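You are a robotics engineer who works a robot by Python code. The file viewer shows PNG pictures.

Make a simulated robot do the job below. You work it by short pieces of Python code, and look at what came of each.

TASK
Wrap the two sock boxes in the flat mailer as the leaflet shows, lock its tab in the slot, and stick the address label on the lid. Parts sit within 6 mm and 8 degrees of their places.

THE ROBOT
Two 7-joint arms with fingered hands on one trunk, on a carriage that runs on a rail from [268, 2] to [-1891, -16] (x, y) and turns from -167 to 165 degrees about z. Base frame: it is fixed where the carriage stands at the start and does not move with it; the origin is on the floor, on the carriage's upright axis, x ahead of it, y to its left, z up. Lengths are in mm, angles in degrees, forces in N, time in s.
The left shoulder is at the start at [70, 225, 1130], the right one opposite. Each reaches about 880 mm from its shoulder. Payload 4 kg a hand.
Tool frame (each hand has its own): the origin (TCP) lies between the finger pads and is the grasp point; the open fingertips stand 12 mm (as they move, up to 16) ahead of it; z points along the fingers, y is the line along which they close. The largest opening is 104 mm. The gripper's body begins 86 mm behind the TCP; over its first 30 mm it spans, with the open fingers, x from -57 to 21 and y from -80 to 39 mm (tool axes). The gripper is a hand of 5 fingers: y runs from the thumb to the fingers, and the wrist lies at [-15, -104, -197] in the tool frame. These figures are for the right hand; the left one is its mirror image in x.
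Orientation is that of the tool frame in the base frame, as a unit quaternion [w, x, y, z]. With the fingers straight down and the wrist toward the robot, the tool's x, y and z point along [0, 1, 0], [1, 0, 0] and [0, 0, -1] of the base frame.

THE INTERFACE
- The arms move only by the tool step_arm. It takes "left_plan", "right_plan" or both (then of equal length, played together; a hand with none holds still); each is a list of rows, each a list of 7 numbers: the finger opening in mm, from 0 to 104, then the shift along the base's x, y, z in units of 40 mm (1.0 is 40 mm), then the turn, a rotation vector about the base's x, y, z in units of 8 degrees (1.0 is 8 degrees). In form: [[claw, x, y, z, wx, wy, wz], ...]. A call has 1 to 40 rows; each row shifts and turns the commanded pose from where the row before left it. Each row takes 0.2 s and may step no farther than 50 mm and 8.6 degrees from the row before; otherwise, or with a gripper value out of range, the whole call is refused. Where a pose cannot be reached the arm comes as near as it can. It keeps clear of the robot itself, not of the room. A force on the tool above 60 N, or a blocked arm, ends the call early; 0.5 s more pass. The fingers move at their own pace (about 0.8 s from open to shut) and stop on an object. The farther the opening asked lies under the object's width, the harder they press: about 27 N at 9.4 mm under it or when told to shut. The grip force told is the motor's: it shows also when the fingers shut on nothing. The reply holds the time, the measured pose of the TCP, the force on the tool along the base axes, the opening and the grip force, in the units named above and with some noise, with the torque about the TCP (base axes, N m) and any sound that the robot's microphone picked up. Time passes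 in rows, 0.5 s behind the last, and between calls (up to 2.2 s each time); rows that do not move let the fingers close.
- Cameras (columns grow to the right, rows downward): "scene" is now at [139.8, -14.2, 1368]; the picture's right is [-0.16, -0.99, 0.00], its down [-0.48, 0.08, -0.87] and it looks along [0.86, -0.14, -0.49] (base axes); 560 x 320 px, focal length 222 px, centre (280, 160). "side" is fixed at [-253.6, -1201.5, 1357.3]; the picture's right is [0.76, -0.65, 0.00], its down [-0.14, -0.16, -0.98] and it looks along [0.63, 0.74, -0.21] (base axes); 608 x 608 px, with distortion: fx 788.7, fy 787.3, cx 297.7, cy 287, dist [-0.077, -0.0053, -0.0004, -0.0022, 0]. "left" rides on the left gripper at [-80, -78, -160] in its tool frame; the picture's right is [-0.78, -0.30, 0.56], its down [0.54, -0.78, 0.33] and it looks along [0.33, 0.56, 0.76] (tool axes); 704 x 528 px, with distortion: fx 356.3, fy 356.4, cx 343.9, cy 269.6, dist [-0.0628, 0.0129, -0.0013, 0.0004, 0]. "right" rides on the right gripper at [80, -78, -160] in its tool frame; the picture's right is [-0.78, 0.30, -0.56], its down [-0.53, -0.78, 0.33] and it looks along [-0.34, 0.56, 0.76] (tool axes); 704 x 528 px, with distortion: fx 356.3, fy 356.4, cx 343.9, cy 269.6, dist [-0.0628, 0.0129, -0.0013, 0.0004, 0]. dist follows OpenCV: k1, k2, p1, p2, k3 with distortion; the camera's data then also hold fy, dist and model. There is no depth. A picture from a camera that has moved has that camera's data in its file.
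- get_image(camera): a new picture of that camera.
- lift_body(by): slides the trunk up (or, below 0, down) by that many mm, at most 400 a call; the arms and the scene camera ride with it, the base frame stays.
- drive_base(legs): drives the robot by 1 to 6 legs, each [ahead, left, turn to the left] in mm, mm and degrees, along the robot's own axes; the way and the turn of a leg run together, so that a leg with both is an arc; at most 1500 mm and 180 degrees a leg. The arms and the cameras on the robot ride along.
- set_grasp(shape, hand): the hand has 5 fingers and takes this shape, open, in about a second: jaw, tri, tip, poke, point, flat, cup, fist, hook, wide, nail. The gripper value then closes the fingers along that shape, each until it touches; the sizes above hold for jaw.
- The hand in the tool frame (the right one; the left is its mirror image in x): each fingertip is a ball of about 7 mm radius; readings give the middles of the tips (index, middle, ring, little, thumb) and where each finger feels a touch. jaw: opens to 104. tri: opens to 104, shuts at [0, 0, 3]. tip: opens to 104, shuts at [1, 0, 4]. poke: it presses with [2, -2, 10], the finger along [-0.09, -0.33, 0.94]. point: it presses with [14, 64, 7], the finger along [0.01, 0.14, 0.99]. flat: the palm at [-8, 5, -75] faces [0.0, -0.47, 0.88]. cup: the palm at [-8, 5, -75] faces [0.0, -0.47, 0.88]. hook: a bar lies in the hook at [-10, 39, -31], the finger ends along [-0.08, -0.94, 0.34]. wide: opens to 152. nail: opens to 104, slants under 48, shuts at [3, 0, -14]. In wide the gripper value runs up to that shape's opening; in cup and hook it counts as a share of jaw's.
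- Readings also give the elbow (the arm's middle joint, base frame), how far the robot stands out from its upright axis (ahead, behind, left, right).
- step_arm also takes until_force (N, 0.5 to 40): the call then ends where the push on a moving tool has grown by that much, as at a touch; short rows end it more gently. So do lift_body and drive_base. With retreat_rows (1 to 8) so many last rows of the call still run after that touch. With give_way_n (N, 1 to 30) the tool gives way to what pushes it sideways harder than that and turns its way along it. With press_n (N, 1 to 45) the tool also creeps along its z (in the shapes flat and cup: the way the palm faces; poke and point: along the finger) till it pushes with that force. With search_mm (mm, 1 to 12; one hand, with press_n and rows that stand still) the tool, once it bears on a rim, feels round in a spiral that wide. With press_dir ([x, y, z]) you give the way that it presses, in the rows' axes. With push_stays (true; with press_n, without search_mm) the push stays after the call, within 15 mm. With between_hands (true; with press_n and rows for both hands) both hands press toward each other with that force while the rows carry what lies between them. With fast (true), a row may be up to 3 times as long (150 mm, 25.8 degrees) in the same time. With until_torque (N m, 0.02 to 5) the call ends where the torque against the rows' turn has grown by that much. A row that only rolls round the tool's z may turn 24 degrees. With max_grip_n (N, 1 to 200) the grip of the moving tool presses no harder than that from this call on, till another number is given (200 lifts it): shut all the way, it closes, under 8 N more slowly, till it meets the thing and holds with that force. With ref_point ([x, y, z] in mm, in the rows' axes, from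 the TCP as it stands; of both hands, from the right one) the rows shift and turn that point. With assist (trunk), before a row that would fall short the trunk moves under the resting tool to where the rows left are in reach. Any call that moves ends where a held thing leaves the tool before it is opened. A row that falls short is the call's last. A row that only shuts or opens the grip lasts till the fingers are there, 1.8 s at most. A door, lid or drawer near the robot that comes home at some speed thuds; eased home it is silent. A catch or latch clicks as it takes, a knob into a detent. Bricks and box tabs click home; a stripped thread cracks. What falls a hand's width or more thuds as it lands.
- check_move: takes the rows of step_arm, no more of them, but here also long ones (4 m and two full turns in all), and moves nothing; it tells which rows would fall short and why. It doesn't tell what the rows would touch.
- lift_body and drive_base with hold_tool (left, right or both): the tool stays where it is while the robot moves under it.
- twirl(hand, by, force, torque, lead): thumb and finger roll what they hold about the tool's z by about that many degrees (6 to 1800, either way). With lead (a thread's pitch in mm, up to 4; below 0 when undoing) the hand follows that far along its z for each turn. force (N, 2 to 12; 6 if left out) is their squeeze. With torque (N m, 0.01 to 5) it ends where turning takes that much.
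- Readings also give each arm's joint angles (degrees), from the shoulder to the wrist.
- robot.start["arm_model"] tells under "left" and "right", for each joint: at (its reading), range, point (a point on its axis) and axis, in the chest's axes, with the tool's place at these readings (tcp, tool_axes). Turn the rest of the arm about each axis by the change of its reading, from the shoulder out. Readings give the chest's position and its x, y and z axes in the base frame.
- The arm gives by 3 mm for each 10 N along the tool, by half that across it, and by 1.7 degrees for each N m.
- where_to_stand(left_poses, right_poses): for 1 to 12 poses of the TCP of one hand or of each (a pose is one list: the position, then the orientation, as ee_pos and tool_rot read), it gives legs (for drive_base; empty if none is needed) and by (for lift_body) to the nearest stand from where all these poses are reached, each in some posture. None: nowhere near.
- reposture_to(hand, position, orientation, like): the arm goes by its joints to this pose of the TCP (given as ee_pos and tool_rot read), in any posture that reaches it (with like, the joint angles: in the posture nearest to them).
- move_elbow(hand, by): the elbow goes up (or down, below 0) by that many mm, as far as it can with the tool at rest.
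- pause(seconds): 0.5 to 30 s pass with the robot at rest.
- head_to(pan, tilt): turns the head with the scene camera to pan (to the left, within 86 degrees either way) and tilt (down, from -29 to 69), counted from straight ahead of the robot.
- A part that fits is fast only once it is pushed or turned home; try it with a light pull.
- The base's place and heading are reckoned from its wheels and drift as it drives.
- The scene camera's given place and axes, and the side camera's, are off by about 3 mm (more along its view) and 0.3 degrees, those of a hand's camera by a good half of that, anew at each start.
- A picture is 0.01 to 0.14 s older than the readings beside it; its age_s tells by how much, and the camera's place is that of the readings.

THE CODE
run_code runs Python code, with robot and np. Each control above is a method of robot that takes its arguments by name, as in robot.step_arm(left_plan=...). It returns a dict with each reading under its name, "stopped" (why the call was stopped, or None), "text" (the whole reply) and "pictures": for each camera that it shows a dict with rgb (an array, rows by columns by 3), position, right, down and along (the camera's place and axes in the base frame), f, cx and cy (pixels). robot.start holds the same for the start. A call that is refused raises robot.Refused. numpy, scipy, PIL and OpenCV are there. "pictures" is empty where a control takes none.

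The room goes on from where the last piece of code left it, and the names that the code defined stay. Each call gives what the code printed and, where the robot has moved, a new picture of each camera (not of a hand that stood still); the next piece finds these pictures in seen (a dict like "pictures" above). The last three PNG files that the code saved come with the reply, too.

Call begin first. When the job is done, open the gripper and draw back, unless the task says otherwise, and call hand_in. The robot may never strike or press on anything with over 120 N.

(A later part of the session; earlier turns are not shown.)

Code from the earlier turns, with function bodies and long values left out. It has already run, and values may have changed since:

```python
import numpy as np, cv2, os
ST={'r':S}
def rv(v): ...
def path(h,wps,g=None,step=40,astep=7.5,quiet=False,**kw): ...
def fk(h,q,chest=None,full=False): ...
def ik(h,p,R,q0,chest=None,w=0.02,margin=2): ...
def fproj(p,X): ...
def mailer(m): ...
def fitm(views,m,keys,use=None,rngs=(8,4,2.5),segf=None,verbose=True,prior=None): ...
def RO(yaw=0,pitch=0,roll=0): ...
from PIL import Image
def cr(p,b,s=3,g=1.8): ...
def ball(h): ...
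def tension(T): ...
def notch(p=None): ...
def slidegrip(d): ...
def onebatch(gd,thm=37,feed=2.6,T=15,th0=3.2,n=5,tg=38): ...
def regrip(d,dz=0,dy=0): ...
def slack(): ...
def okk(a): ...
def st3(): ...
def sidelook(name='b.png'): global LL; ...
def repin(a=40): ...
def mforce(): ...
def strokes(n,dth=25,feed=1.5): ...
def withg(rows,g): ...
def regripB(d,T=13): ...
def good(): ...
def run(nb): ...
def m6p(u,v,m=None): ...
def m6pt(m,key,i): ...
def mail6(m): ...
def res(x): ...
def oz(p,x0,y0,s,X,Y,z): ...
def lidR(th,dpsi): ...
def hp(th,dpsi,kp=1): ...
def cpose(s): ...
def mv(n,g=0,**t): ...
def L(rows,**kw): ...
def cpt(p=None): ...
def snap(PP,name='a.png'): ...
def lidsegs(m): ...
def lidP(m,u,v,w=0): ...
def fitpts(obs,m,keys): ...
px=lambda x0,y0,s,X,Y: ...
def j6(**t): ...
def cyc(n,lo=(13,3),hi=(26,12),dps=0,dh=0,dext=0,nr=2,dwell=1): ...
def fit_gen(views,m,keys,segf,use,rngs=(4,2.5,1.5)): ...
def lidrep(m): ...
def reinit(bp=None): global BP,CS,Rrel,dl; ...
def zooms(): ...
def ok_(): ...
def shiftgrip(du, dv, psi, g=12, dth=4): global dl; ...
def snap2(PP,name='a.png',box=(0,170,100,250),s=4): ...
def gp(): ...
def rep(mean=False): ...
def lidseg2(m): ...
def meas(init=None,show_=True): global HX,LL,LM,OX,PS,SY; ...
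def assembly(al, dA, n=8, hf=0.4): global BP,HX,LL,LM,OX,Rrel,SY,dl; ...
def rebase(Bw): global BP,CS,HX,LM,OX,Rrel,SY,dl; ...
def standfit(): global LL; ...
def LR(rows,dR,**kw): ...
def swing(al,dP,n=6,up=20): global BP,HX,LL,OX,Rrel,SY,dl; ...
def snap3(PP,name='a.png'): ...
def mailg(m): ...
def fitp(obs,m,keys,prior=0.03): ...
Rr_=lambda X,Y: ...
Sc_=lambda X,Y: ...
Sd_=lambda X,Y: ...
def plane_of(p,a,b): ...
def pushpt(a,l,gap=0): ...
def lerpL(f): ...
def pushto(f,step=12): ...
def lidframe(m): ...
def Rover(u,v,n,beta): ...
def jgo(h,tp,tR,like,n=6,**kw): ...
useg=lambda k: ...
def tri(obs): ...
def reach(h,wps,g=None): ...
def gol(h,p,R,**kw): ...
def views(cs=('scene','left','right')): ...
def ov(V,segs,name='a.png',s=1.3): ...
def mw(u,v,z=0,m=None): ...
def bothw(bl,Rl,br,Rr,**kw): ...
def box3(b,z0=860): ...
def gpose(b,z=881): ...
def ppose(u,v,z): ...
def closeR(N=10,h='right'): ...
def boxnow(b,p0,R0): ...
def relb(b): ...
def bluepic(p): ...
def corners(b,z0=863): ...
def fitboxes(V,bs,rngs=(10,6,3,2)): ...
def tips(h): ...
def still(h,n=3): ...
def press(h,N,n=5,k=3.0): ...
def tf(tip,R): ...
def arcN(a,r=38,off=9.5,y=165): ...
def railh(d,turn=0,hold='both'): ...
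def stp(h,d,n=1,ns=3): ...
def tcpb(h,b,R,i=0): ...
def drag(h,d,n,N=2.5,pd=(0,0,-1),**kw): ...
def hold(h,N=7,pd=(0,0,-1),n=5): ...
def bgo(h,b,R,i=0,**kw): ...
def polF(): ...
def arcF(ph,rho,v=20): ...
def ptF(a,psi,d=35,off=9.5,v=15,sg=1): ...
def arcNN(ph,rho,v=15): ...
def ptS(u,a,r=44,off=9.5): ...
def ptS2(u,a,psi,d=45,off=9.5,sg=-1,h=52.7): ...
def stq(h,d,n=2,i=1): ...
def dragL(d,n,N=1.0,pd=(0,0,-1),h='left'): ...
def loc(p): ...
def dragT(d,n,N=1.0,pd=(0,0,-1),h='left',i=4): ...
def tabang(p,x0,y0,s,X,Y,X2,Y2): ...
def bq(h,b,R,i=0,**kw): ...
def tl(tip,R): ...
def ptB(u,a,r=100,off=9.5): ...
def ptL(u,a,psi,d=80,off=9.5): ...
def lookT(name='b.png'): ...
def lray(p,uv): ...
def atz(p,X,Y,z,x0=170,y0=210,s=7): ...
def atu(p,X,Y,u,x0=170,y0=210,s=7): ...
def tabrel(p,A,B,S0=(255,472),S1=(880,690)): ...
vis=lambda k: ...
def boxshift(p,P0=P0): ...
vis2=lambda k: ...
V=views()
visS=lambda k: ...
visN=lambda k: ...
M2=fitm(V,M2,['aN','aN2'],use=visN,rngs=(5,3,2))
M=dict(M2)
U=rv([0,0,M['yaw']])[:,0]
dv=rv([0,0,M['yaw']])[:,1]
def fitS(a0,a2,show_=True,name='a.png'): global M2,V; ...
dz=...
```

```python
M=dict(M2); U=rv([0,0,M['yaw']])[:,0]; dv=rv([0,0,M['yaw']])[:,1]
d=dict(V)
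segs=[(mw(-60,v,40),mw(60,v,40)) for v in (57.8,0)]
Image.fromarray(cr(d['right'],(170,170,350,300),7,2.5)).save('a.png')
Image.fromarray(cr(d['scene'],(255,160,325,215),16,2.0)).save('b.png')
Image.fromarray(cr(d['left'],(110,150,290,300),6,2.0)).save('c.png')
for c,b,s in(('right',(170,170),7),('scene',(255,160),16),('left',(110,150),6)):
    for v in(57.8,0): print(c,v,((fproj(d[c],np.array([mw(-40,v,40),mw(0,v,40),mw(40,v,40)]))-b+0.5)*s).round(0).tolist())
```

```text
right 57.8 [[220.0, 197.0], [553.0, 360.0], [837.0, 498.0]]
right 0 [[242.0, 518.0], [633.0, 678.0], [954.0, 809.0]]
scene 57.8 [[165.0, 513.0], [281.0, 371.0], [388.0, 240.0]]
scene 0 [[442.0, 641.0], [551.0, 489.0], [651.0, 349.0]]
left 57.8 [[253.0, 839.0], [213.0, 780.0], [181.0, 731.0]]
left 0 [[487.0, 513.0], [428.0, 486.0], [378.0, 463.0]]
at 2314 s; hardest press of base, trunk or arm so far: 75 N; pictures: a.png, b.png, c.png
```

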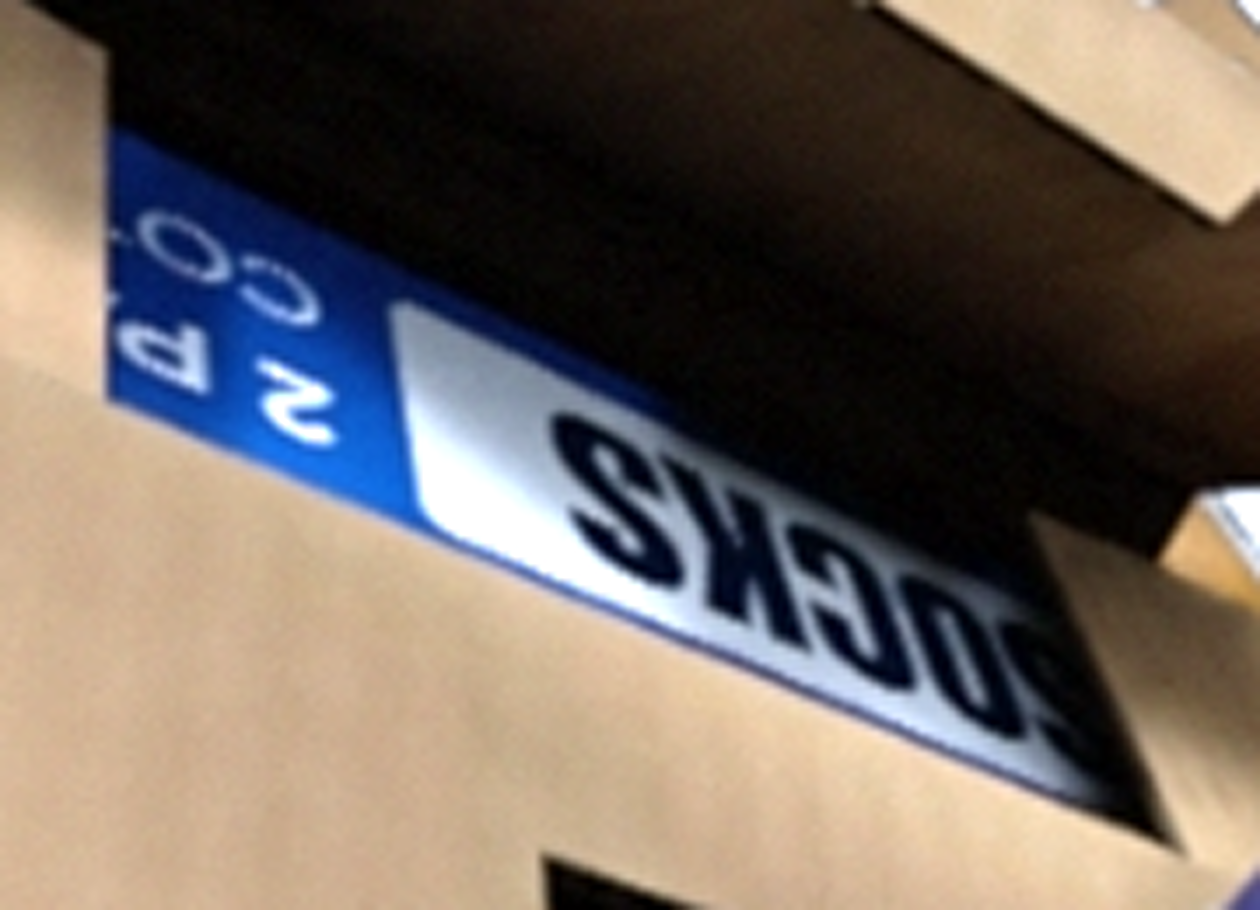

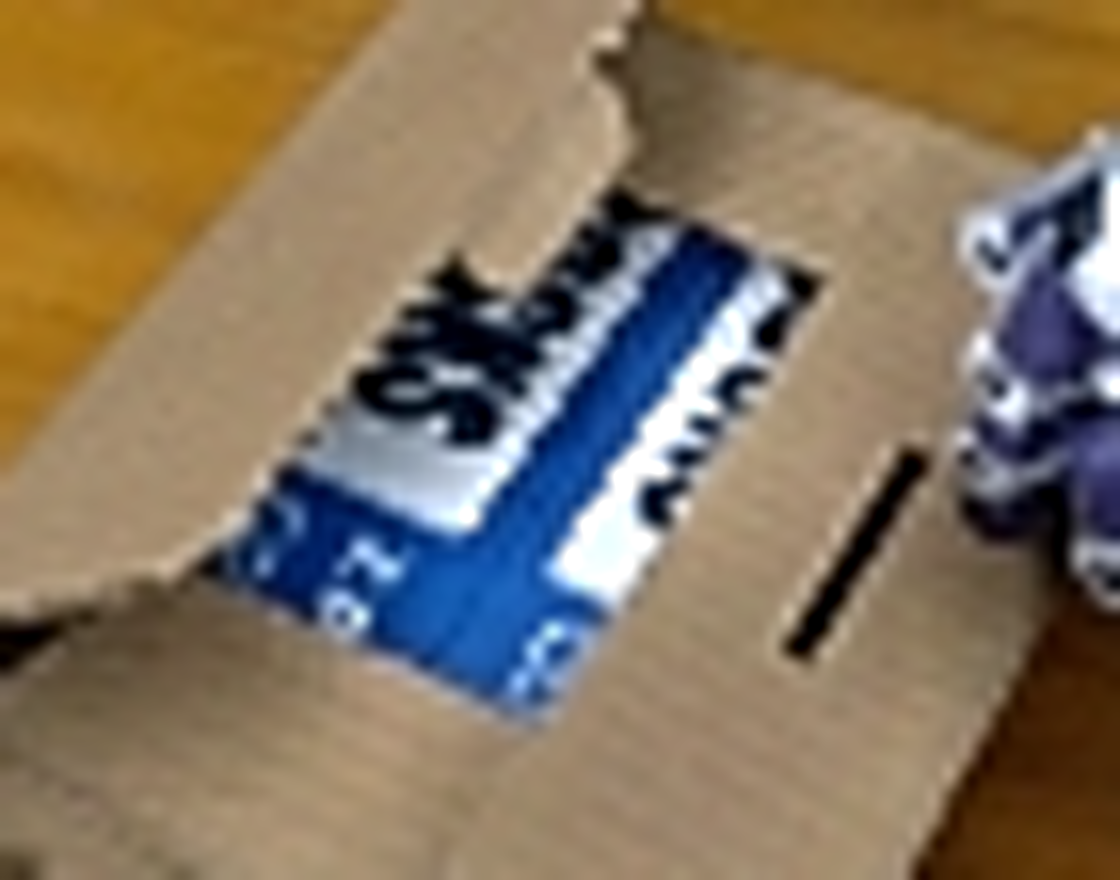

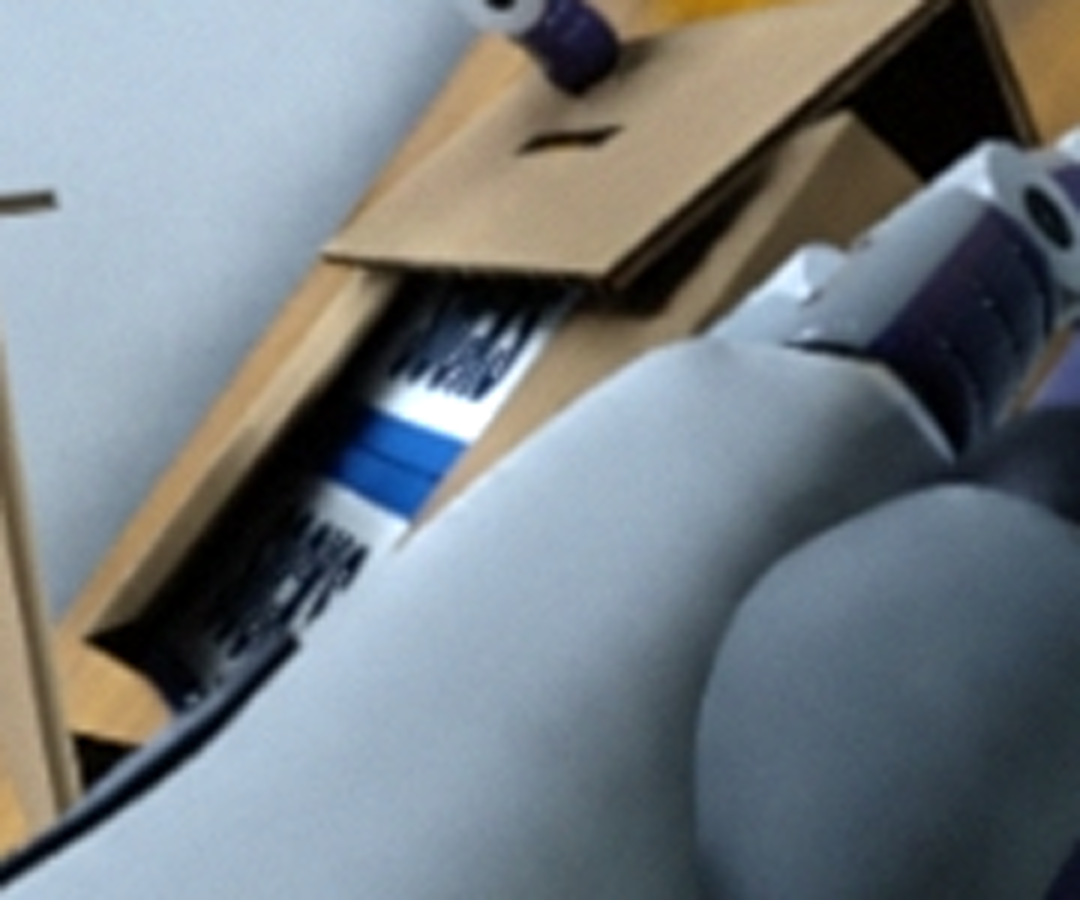

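```python
def edgeL(aB,inc):
    a=np.radians(aB);i=np.radians(inc); return np.array([M['W']/2+54.7*np.cos(a)-96.8*np.cos(i),3.3+54.7*np.sin(a)+96.8*np.sin(i)])
def hookpose(aB,inc,phi,u=-42,over=11,up=0,yaw=-86):
    f=np.radians(phi); e=edgeL(aB,inc)+9*np.array([-np.sin(f),np.cos(f)])+over*np.array([-np.cos(f),-np.sin(f)])
    R=RO(yaw,28-phi); b=mw(u,e[0],e[1]+up); return b-R@np.array([11.3,107.7,-21.7]),R
HP=[(72.7,41,28),(72,35,30),(70,27,35),(68,20,41),(65,14,47),(61,10,52),(58,8,55)]
q=np.array([52.3,23.2,-25.3,67.3,94,-98.8,-71.3])
for h_ in HP:
    tp,R=hookpose(*h_); q,e,a=ik('left',tp,R,q); J=fk('left',q,None,True)[2]; print(h_,q.round(0),round(e,1),round(a,1),J[3].round(0),J[5].round(0))
```

```text
(72.7, 41, 28) [  51.   26.  -32.   91.   84. -102.  -54.] 0.0 0.0 [ 371.  441. 1002.] [ 641.  364. 1157.]
(72, 35, 30) [  52.   26.  -34.   92.   83. -102.  -53.] 0.0 0.0 [ 373.  439. 1002.] [ 640.  352. 1156.]
(70, 27, 35) [  53.   25.  -37.   93.   79. -104.  -50.] 0.0 0.0 [ 380.  436. 1006.] [ 641.  330. 1160.]
(68, 20, 41) [  55.   24.  -40.   94.   76. -106.  -48.] 0.0 0.0 [ 389.  432. 1013.] [ 641.  306. 1165.]
(65, 14, 47) [  57.   23.  -44.   94.   72. -108.  -46.] 0.0 0.0 [ 399.  426. 1020.] [ 643.  282. 1169.]
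(61, 10, 52) [  59.   22.  -47.   94.   70. -110.  -45.] 0.0 0.0 [ 407.  422. 1027.] [ 645.  263. 1172.]
(58, 8, 55) [  60.   21.  -48.   94.   68. -111.  -44.] 0.0 0.0 [ 412.  419. 1031.] [ 646.  252. 1172.]
at 2314 s; hardest press of base, trunk or arm so far: 75 N; pictures: none, as the robot has not moved
```

```python
tp,R=hookpose(*HP[0],up=25)
w=[(tcpb('left',mw(-150,-15,150),RO(-58,14),2),RO(-58,14)),(tcpb('left',mw(-90,25,175),RO(-75,8),2),RO(-75,8)),(tp,R)]
if reach('left',w): path('left',w,step=20)
print([loc(t) for t in tips('left')],ST['r']['left_joint angles'],ST['r']['left_elbow'],still('left'),still('right'),loc(ball('right')))
print(robot.move_elbow.__doc__)
```

```text
t=2317.6 stopped=None
  left p=[632.7, 260.0, 985.4] q=[0.0, 0.999, 0.034, 0.0] F=[-0.8, -0.5, -0.2] T=[0.01, -0.05, -0.05] gap=95.9 gf=0.0
  right_touch: [[7.6, -7.9, 6.6], None, None, None, None]
[array([-68.4,  -0.9, 150.4]), array([-43.1,  -4.5, 145.3]), array([-26.9,  11.8, 146.2]), array([ -9.2,  37.4, 161.5]), array([-106.4,   30.3,  172.1])] [56.0, 28.6, -35.6, 90.8, 88.9, -101.2, -51.3] [380.1, 457.0, 1024.3] [-0.1  0.  -0.1] [-3.  -1.4  7.1] [ 18.1 -74.5  56.9]
None
at 2320 s; hardest press of base, trunk or arm so far: 75 N; pictures: scene, left, side
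```

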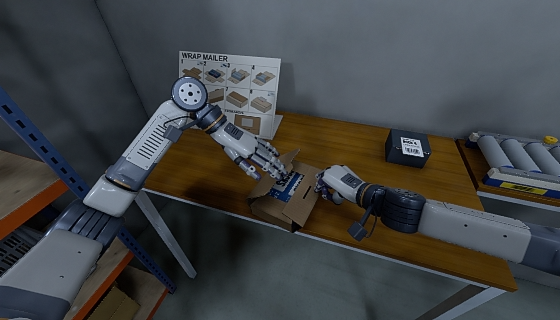

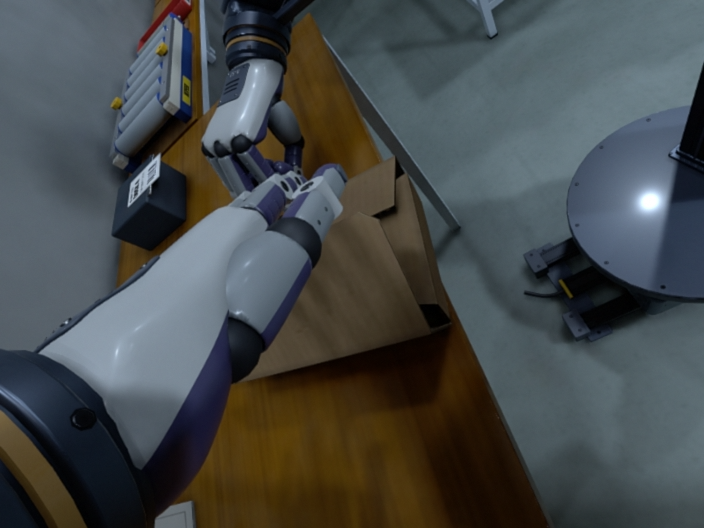

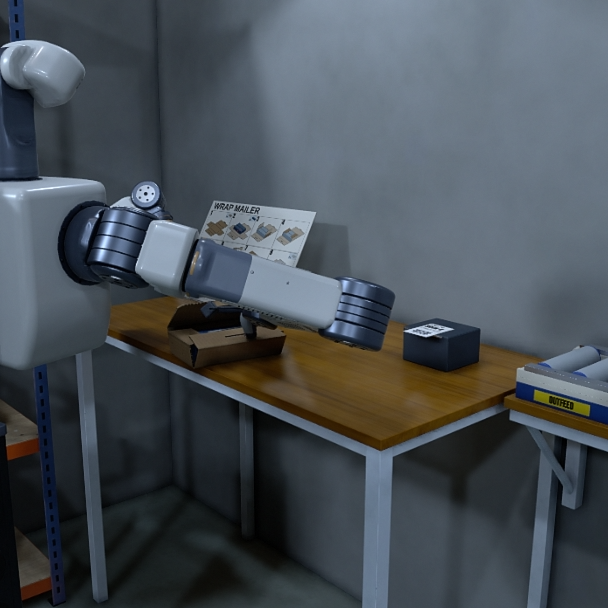

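```python
print(ST['r']['right_fingertips'][0])
b=ball('right'); RR=RO(60,42)
r=gol('right',b-RR@np.array([2.3,-1.0,2.8])+np.array([0,0,-1.5]),RR,astep=2.5,quiet=True)
print(still('right'),loc(ball('right')),ST['r']['right_fingertips'][0],ST['r']['right_joint angles'],ST['r']['right_elbow'])
fitS(60,104)
```

```text
[1.4, 1.9, 3.8]
[-2.1 -0.9  8.1] [ 18.9 -70.8  58.1] [1.4, 1.9, 3.8] [44.4, 55.5, -70.2, 117.2, -9.2, -15.3, 70.7] [501.9, -416.5, 1035.4]
{'x': 698.5, 'y': 155.7, 'yaw': -10.6, 'aS': 62.7, 'aS2': 106.9} n 337 med 0.45
at 2322 s; hardest press of base, trunk or arm so far: 75 N; pictures: scene, right, side, a.png
```

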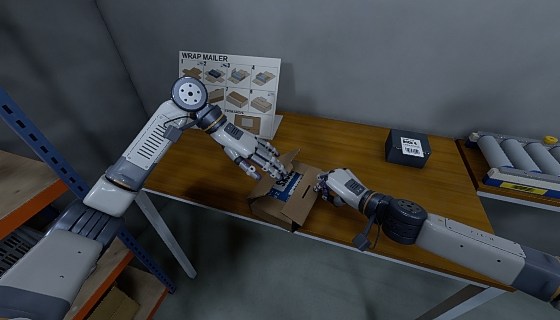

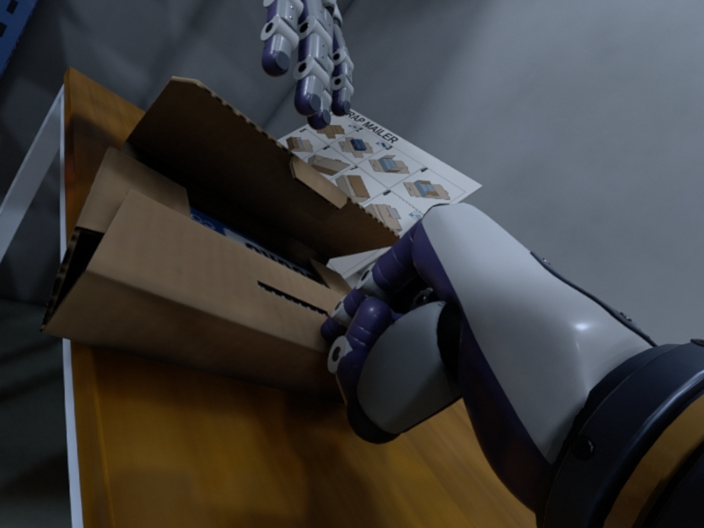

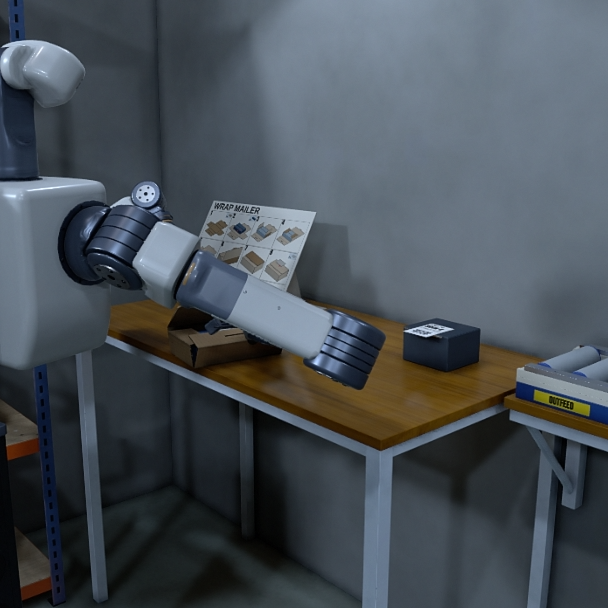

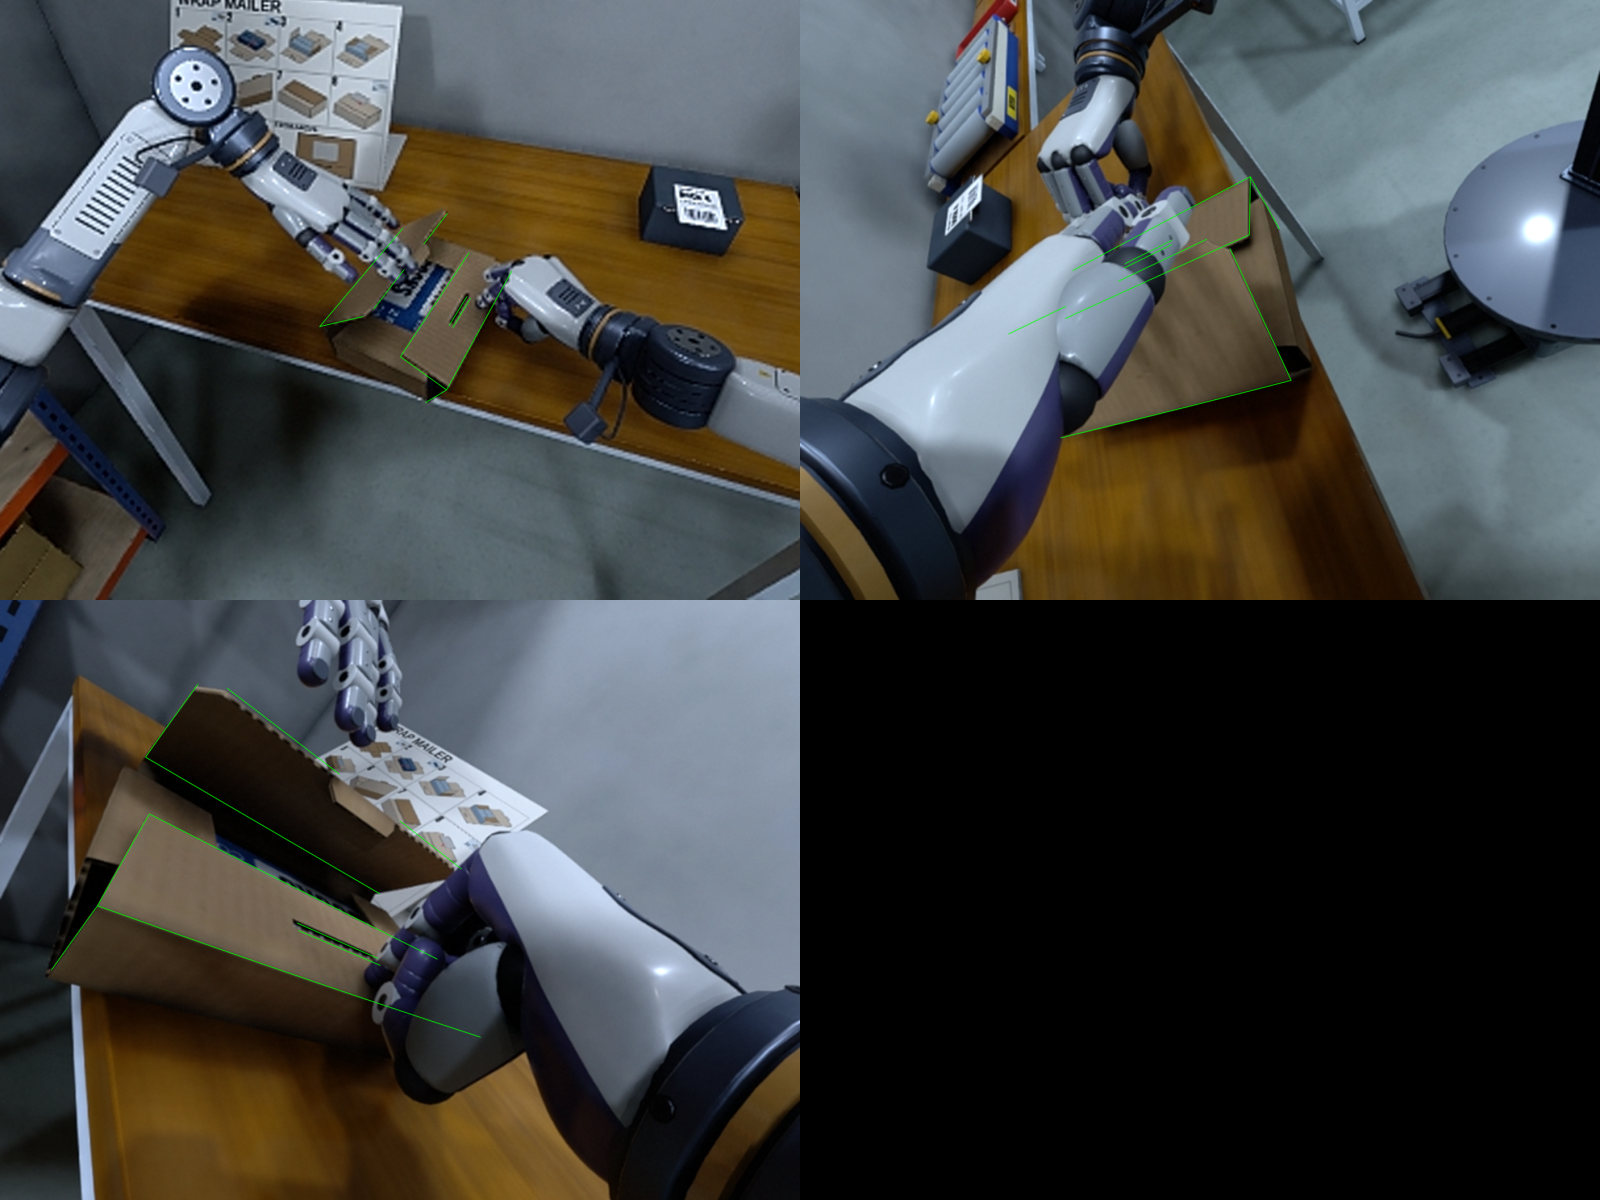

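```python
M=dict(M2); U=rv([0,0,M['yaw']])[:,0]; dv=rv([0,0,M['yaw']])[:,1]
def fitB(aB,aB2,name='a.png'):
    global M2,V
    V=views(); use=lambda k:k in('Swn','Sc1','Se','Sdn','Bdn','Ben','Bc1','Bwn')
    M2=fitm(V,{**M2,'aB':aB,'aB2':aB2},['aB','aB2'],use=lambda k:k in('Bdn','Ben','Bc1'),rngs=(14,8,5),verbose=False)
    M2=fitm(V,M2,['x','y','yaw','aS','aS2','aB','aB2'],use=use,rngs=(5,3,2))
    ov(V,[v for k,v in mailer(M2).items() if use(k)],name)
for h_ in HP[:4]:
    tp,R=hookpose(*h_); gol('left',tp,R,step=6,astep=2,quiet=True)
    print(h_,still('left'),loc(tips('left')[1]),ST['r']['left_touch'],ST['r']['right_wrist_force'])
fitB(68,92)
```

```text
(72.7, 41, 28) [ 0.1 -0.1  0.7] [-43.5  -4.4 119.5] [None, None, [30.8, 99.8, -16.3], None, None] [-0.4, -0.5, 10.1]
(72, 35, 30) [-0.1  0.3  0.7] [-41.7 -10.2 111.5] [None, None, [32.0, 100.7, -18.6], None, None] [-1.0, -1.7, 9.9]
(70, 27, 35) [-0.3 -1.   1.6] [-40.9 -16.9  99.2] [None, [11.6, 98.3, -19.9], [32.0, 99.4, -19.1], None, None] [0.4, -1.4, 10.6]
(68, 20, 41) [ 0.2 -1.3  1.6] [-43.2 -19.7  84.3] [None, [11.9, 98.0, -20.0], None, None, None] [-0.1, -3.0, 9.2]
{'x': 698.1, 'y': 154.1, 'yaw': -10.2, 'aS': 61.6, 'aS2': 108.1, 'aB': 72.1, 'aB2': 88.1} n 267 med 0.29
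at 2331 s; hardest press of base, trunk or arm so far: 75 N; pictures: scene, left, side, a.png
```

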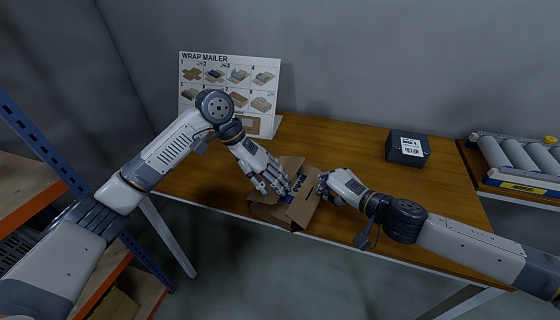

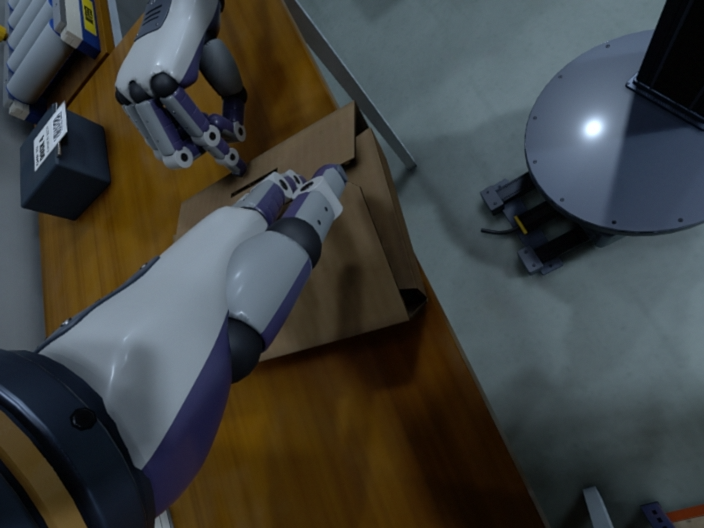

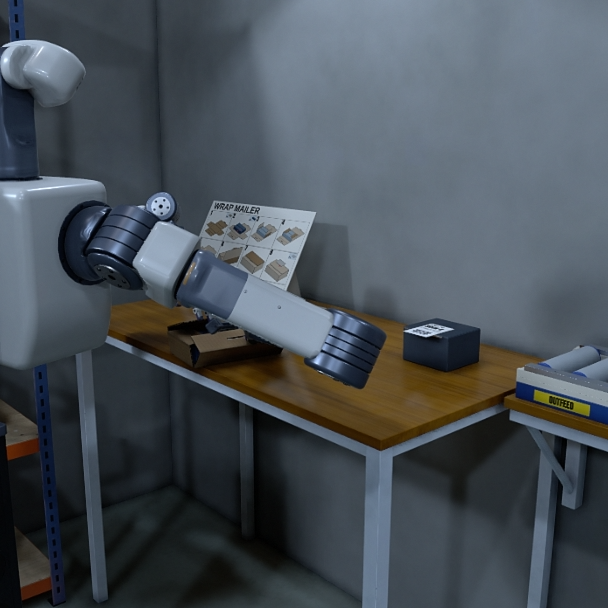

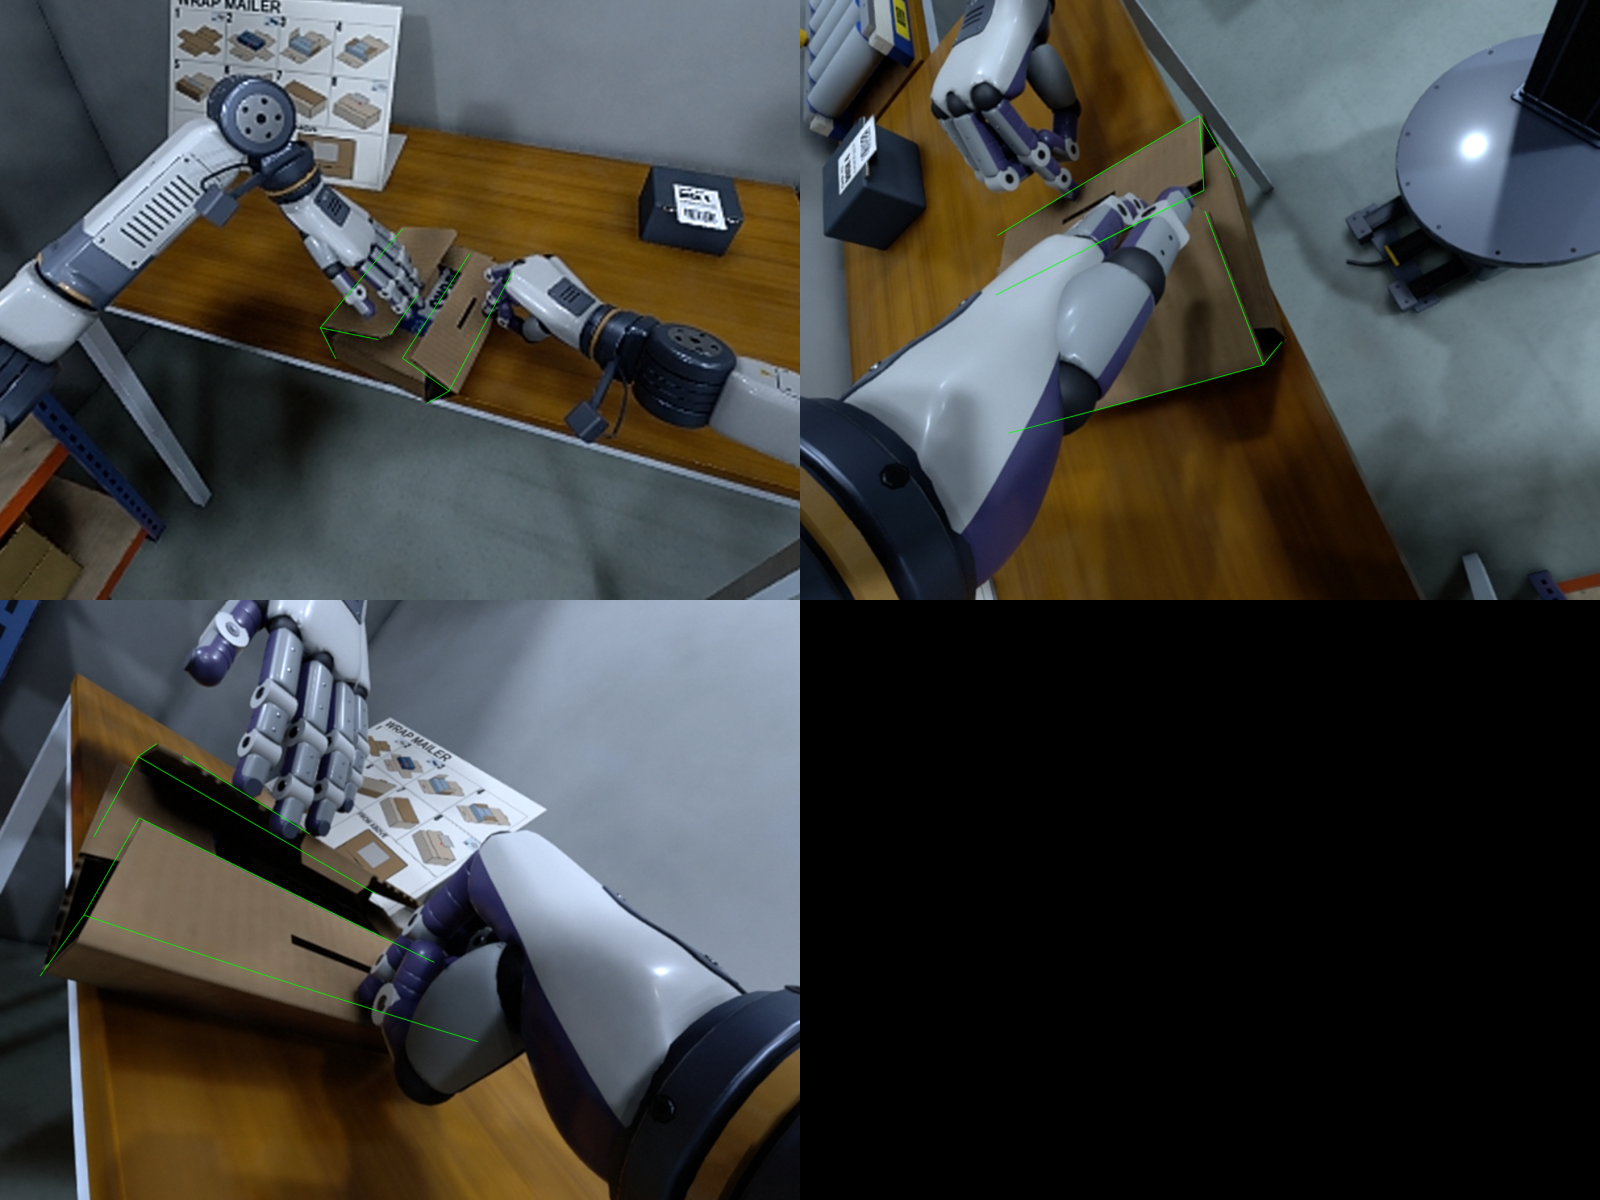

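```python
print(ST['r']['right_fingertips'][0],loc(ball('right')),ST['r']['right_touch'])
fitS(54,110,False)
for k in range(3):
    F=stq('right',dv*4+np.array([0,0,0.6]),n=3,i=0); print(ST['r']['right_fingertips'][0])
fitS(66,106)
```

```text
[4.1, -9.1, -0.3] [ 10.9 -88.   53.5] [[7.2, -7.6, 7.2], None, None, None, None]
{'x': 697.9, 'y': 157.0, 'yaw': -9.2, 'aS': 51.6, 'aS2': 110.7} n 322 med 0.59
   [-0.5 -2.8  9.5] [ 10.5 -79.4  56.3] [[6.4, -3.5, 8.8], None, None, None, None]
[3.5, -5.0, 0.7]
   [-0.8 -3.8 11. ] [ 12.4 -76.6  55.1] [[6.5, -3.2, 9.2], None, None, None, None]
[3.1, -6.4, 0.4]
   [-0.7 -4.4 10.2] [ 11.5 -74.2  58.7] [[6.1, -5.2, 8.2], None, None, None, None]
[2.7, -6.0, -0.5]
{'x': 697.6, 'y': 155.6, 'yaw': -9.4, 'aS': 66.0, 'aS2': 103.3} n 323 med 0.62
at 2338 s; hardest press of base, trunk or arm so far: 75 N; pictures: scene, right, side, a.png
```

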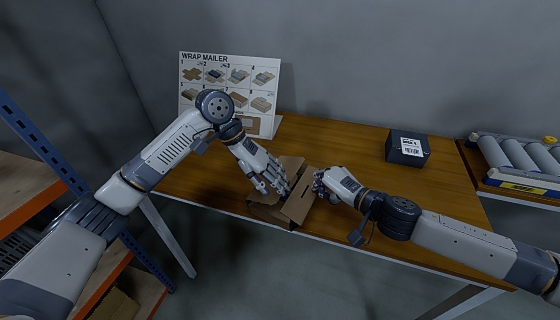

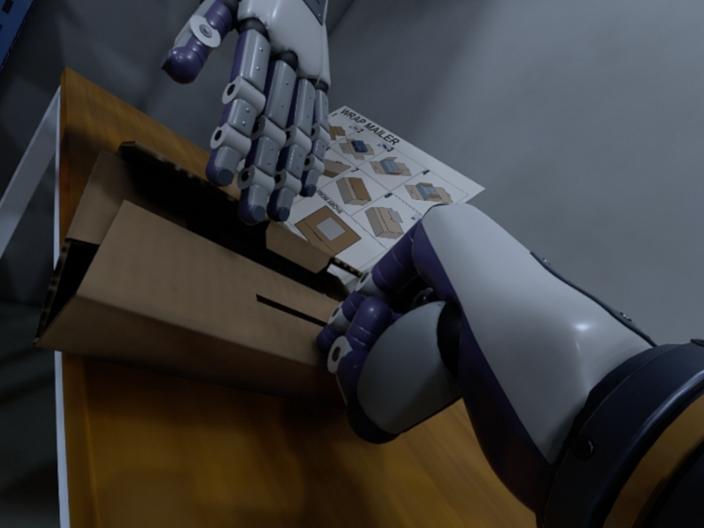

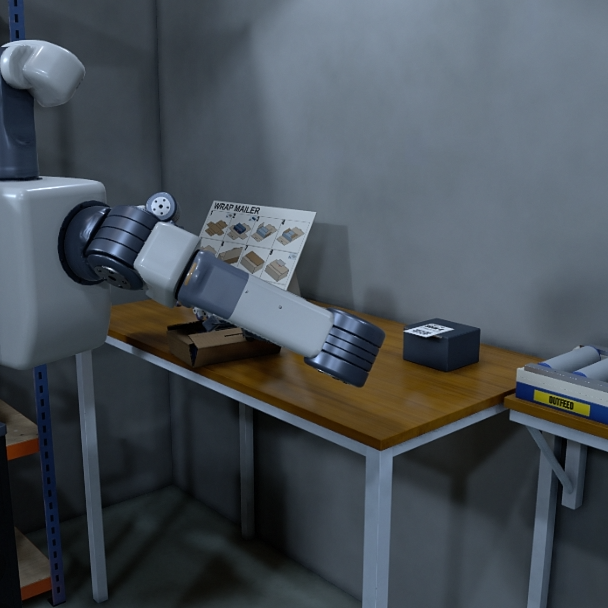

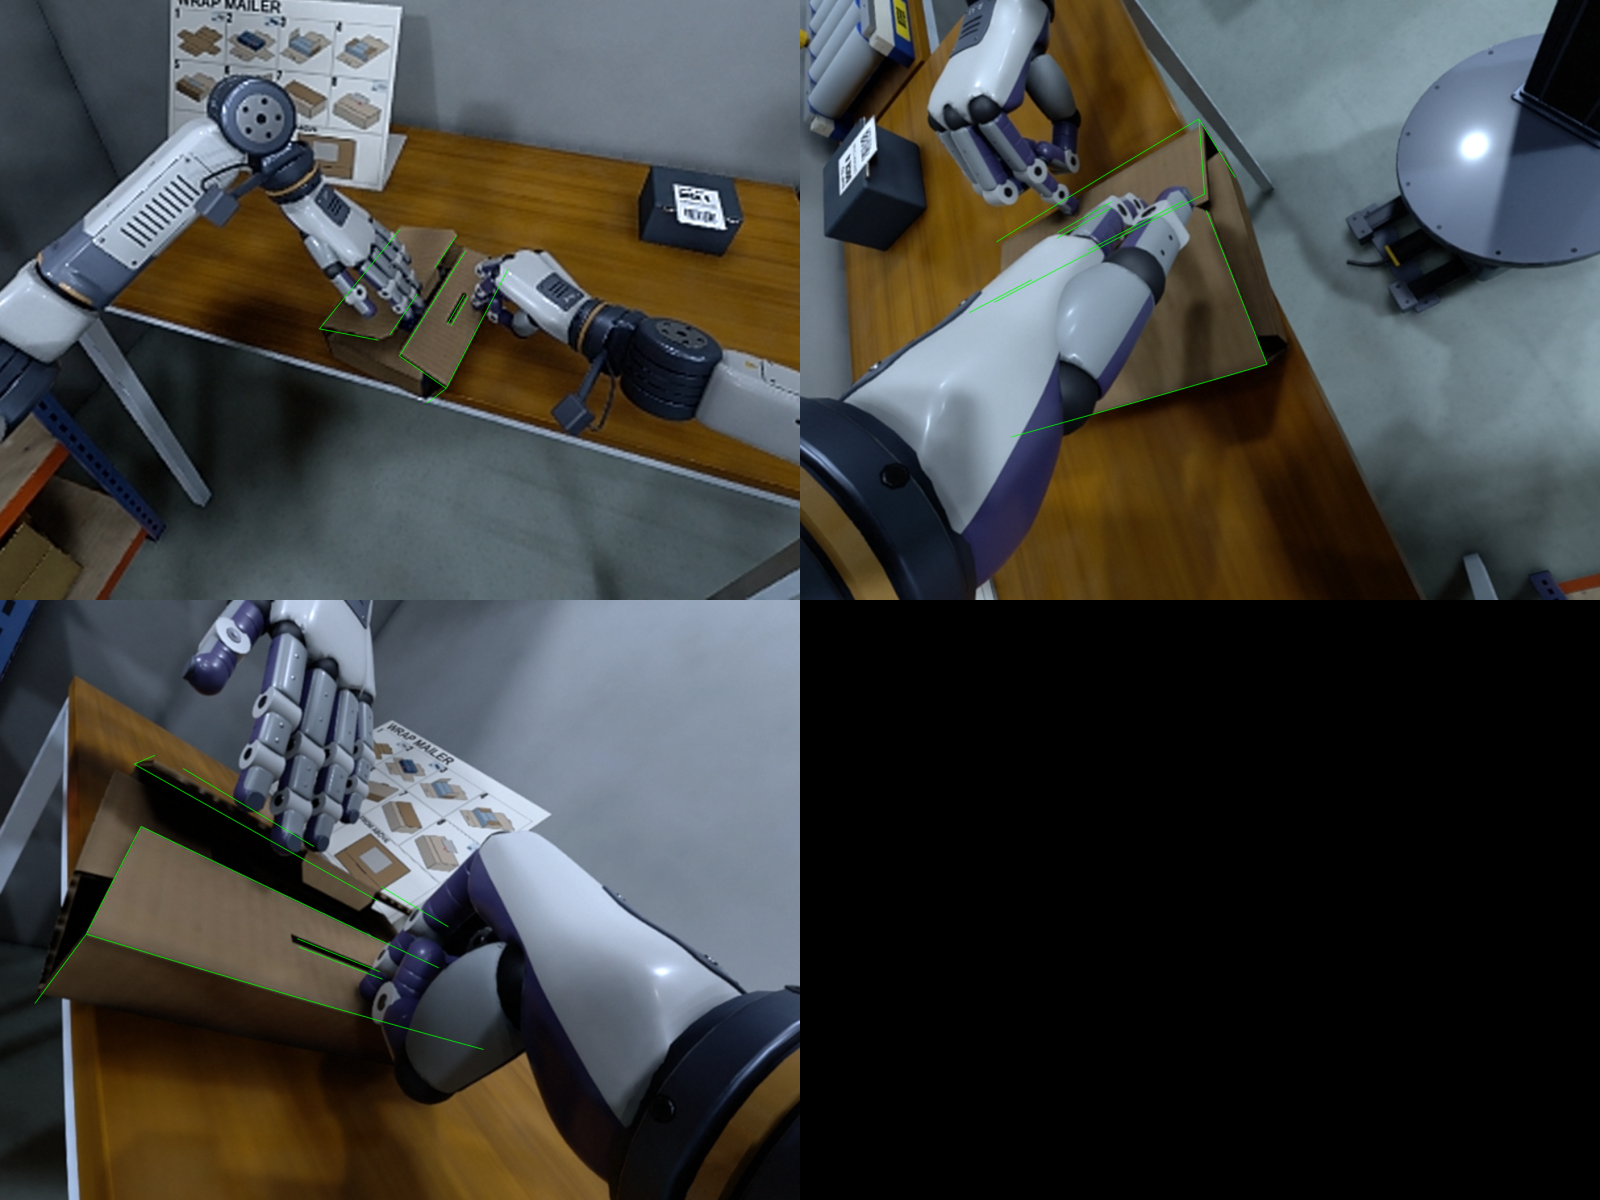

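```python
M=dict(M2); U=rv([0,0,M['yaw']])[:,0]; dv=rv([0,0,M['yaw']])[:,1]
F=stq('right',-dv*2.5+np.array([0,0,0.8]),n=3,i=0)
for h_ in [(65,15,45),(62,11,48)]:
    tp,R=hookpose(*h_,over=9); gol('left',tp,R,step=4,astep=2,quiet=True)
    print(h_,still('left'),loc(tips('left')[1]),ST['r']['left_touch'],ST['r']['right_wrist_force'],ST['r']['left_joint angles'])
M2.update(aS=62,aS2=105)
fitB(64,104)
```

```text
[-0.8 -1.2  8.6] [ 10.4 -76.2  58.5] [[6.1, -3.2, 8.4], None, None, None, None]
(65, 15, 45) [ 0.1 -1.6  1.8] [-43.  -17.   76.2] [None, [12.1, 97.2, -18.8], [31.6, 100.6, -19.6], None, None] [-1.7, -1.5, 9.0] [61.0, 27.3, -49.4, 92.8, 79.0, -101.5, -46.4]
(62, 11, 48) [ 0.3 -1.6  1.3] [-43.9 -21.3  70.9] [[-11.4, 96.1, -18.6], None, [31.9, 102.1, -21.4], None, None] [-0.3, -1.2, 9.0] [61.7, 26.6, -51.2, 92.6, 77.3, -102.8, -45.5]
{'x': 699.6, 'y': 163.3, 'yaw': -10.0, 'aS': 58.0, 'aS2': 107.5, 'aB': 79.7, 'aB2': 91.4} n 315 med 0.44
at 2345 s; hardest press of base, trunk or arm so far: 75 N; pictures: scene, left, side, a.png
```

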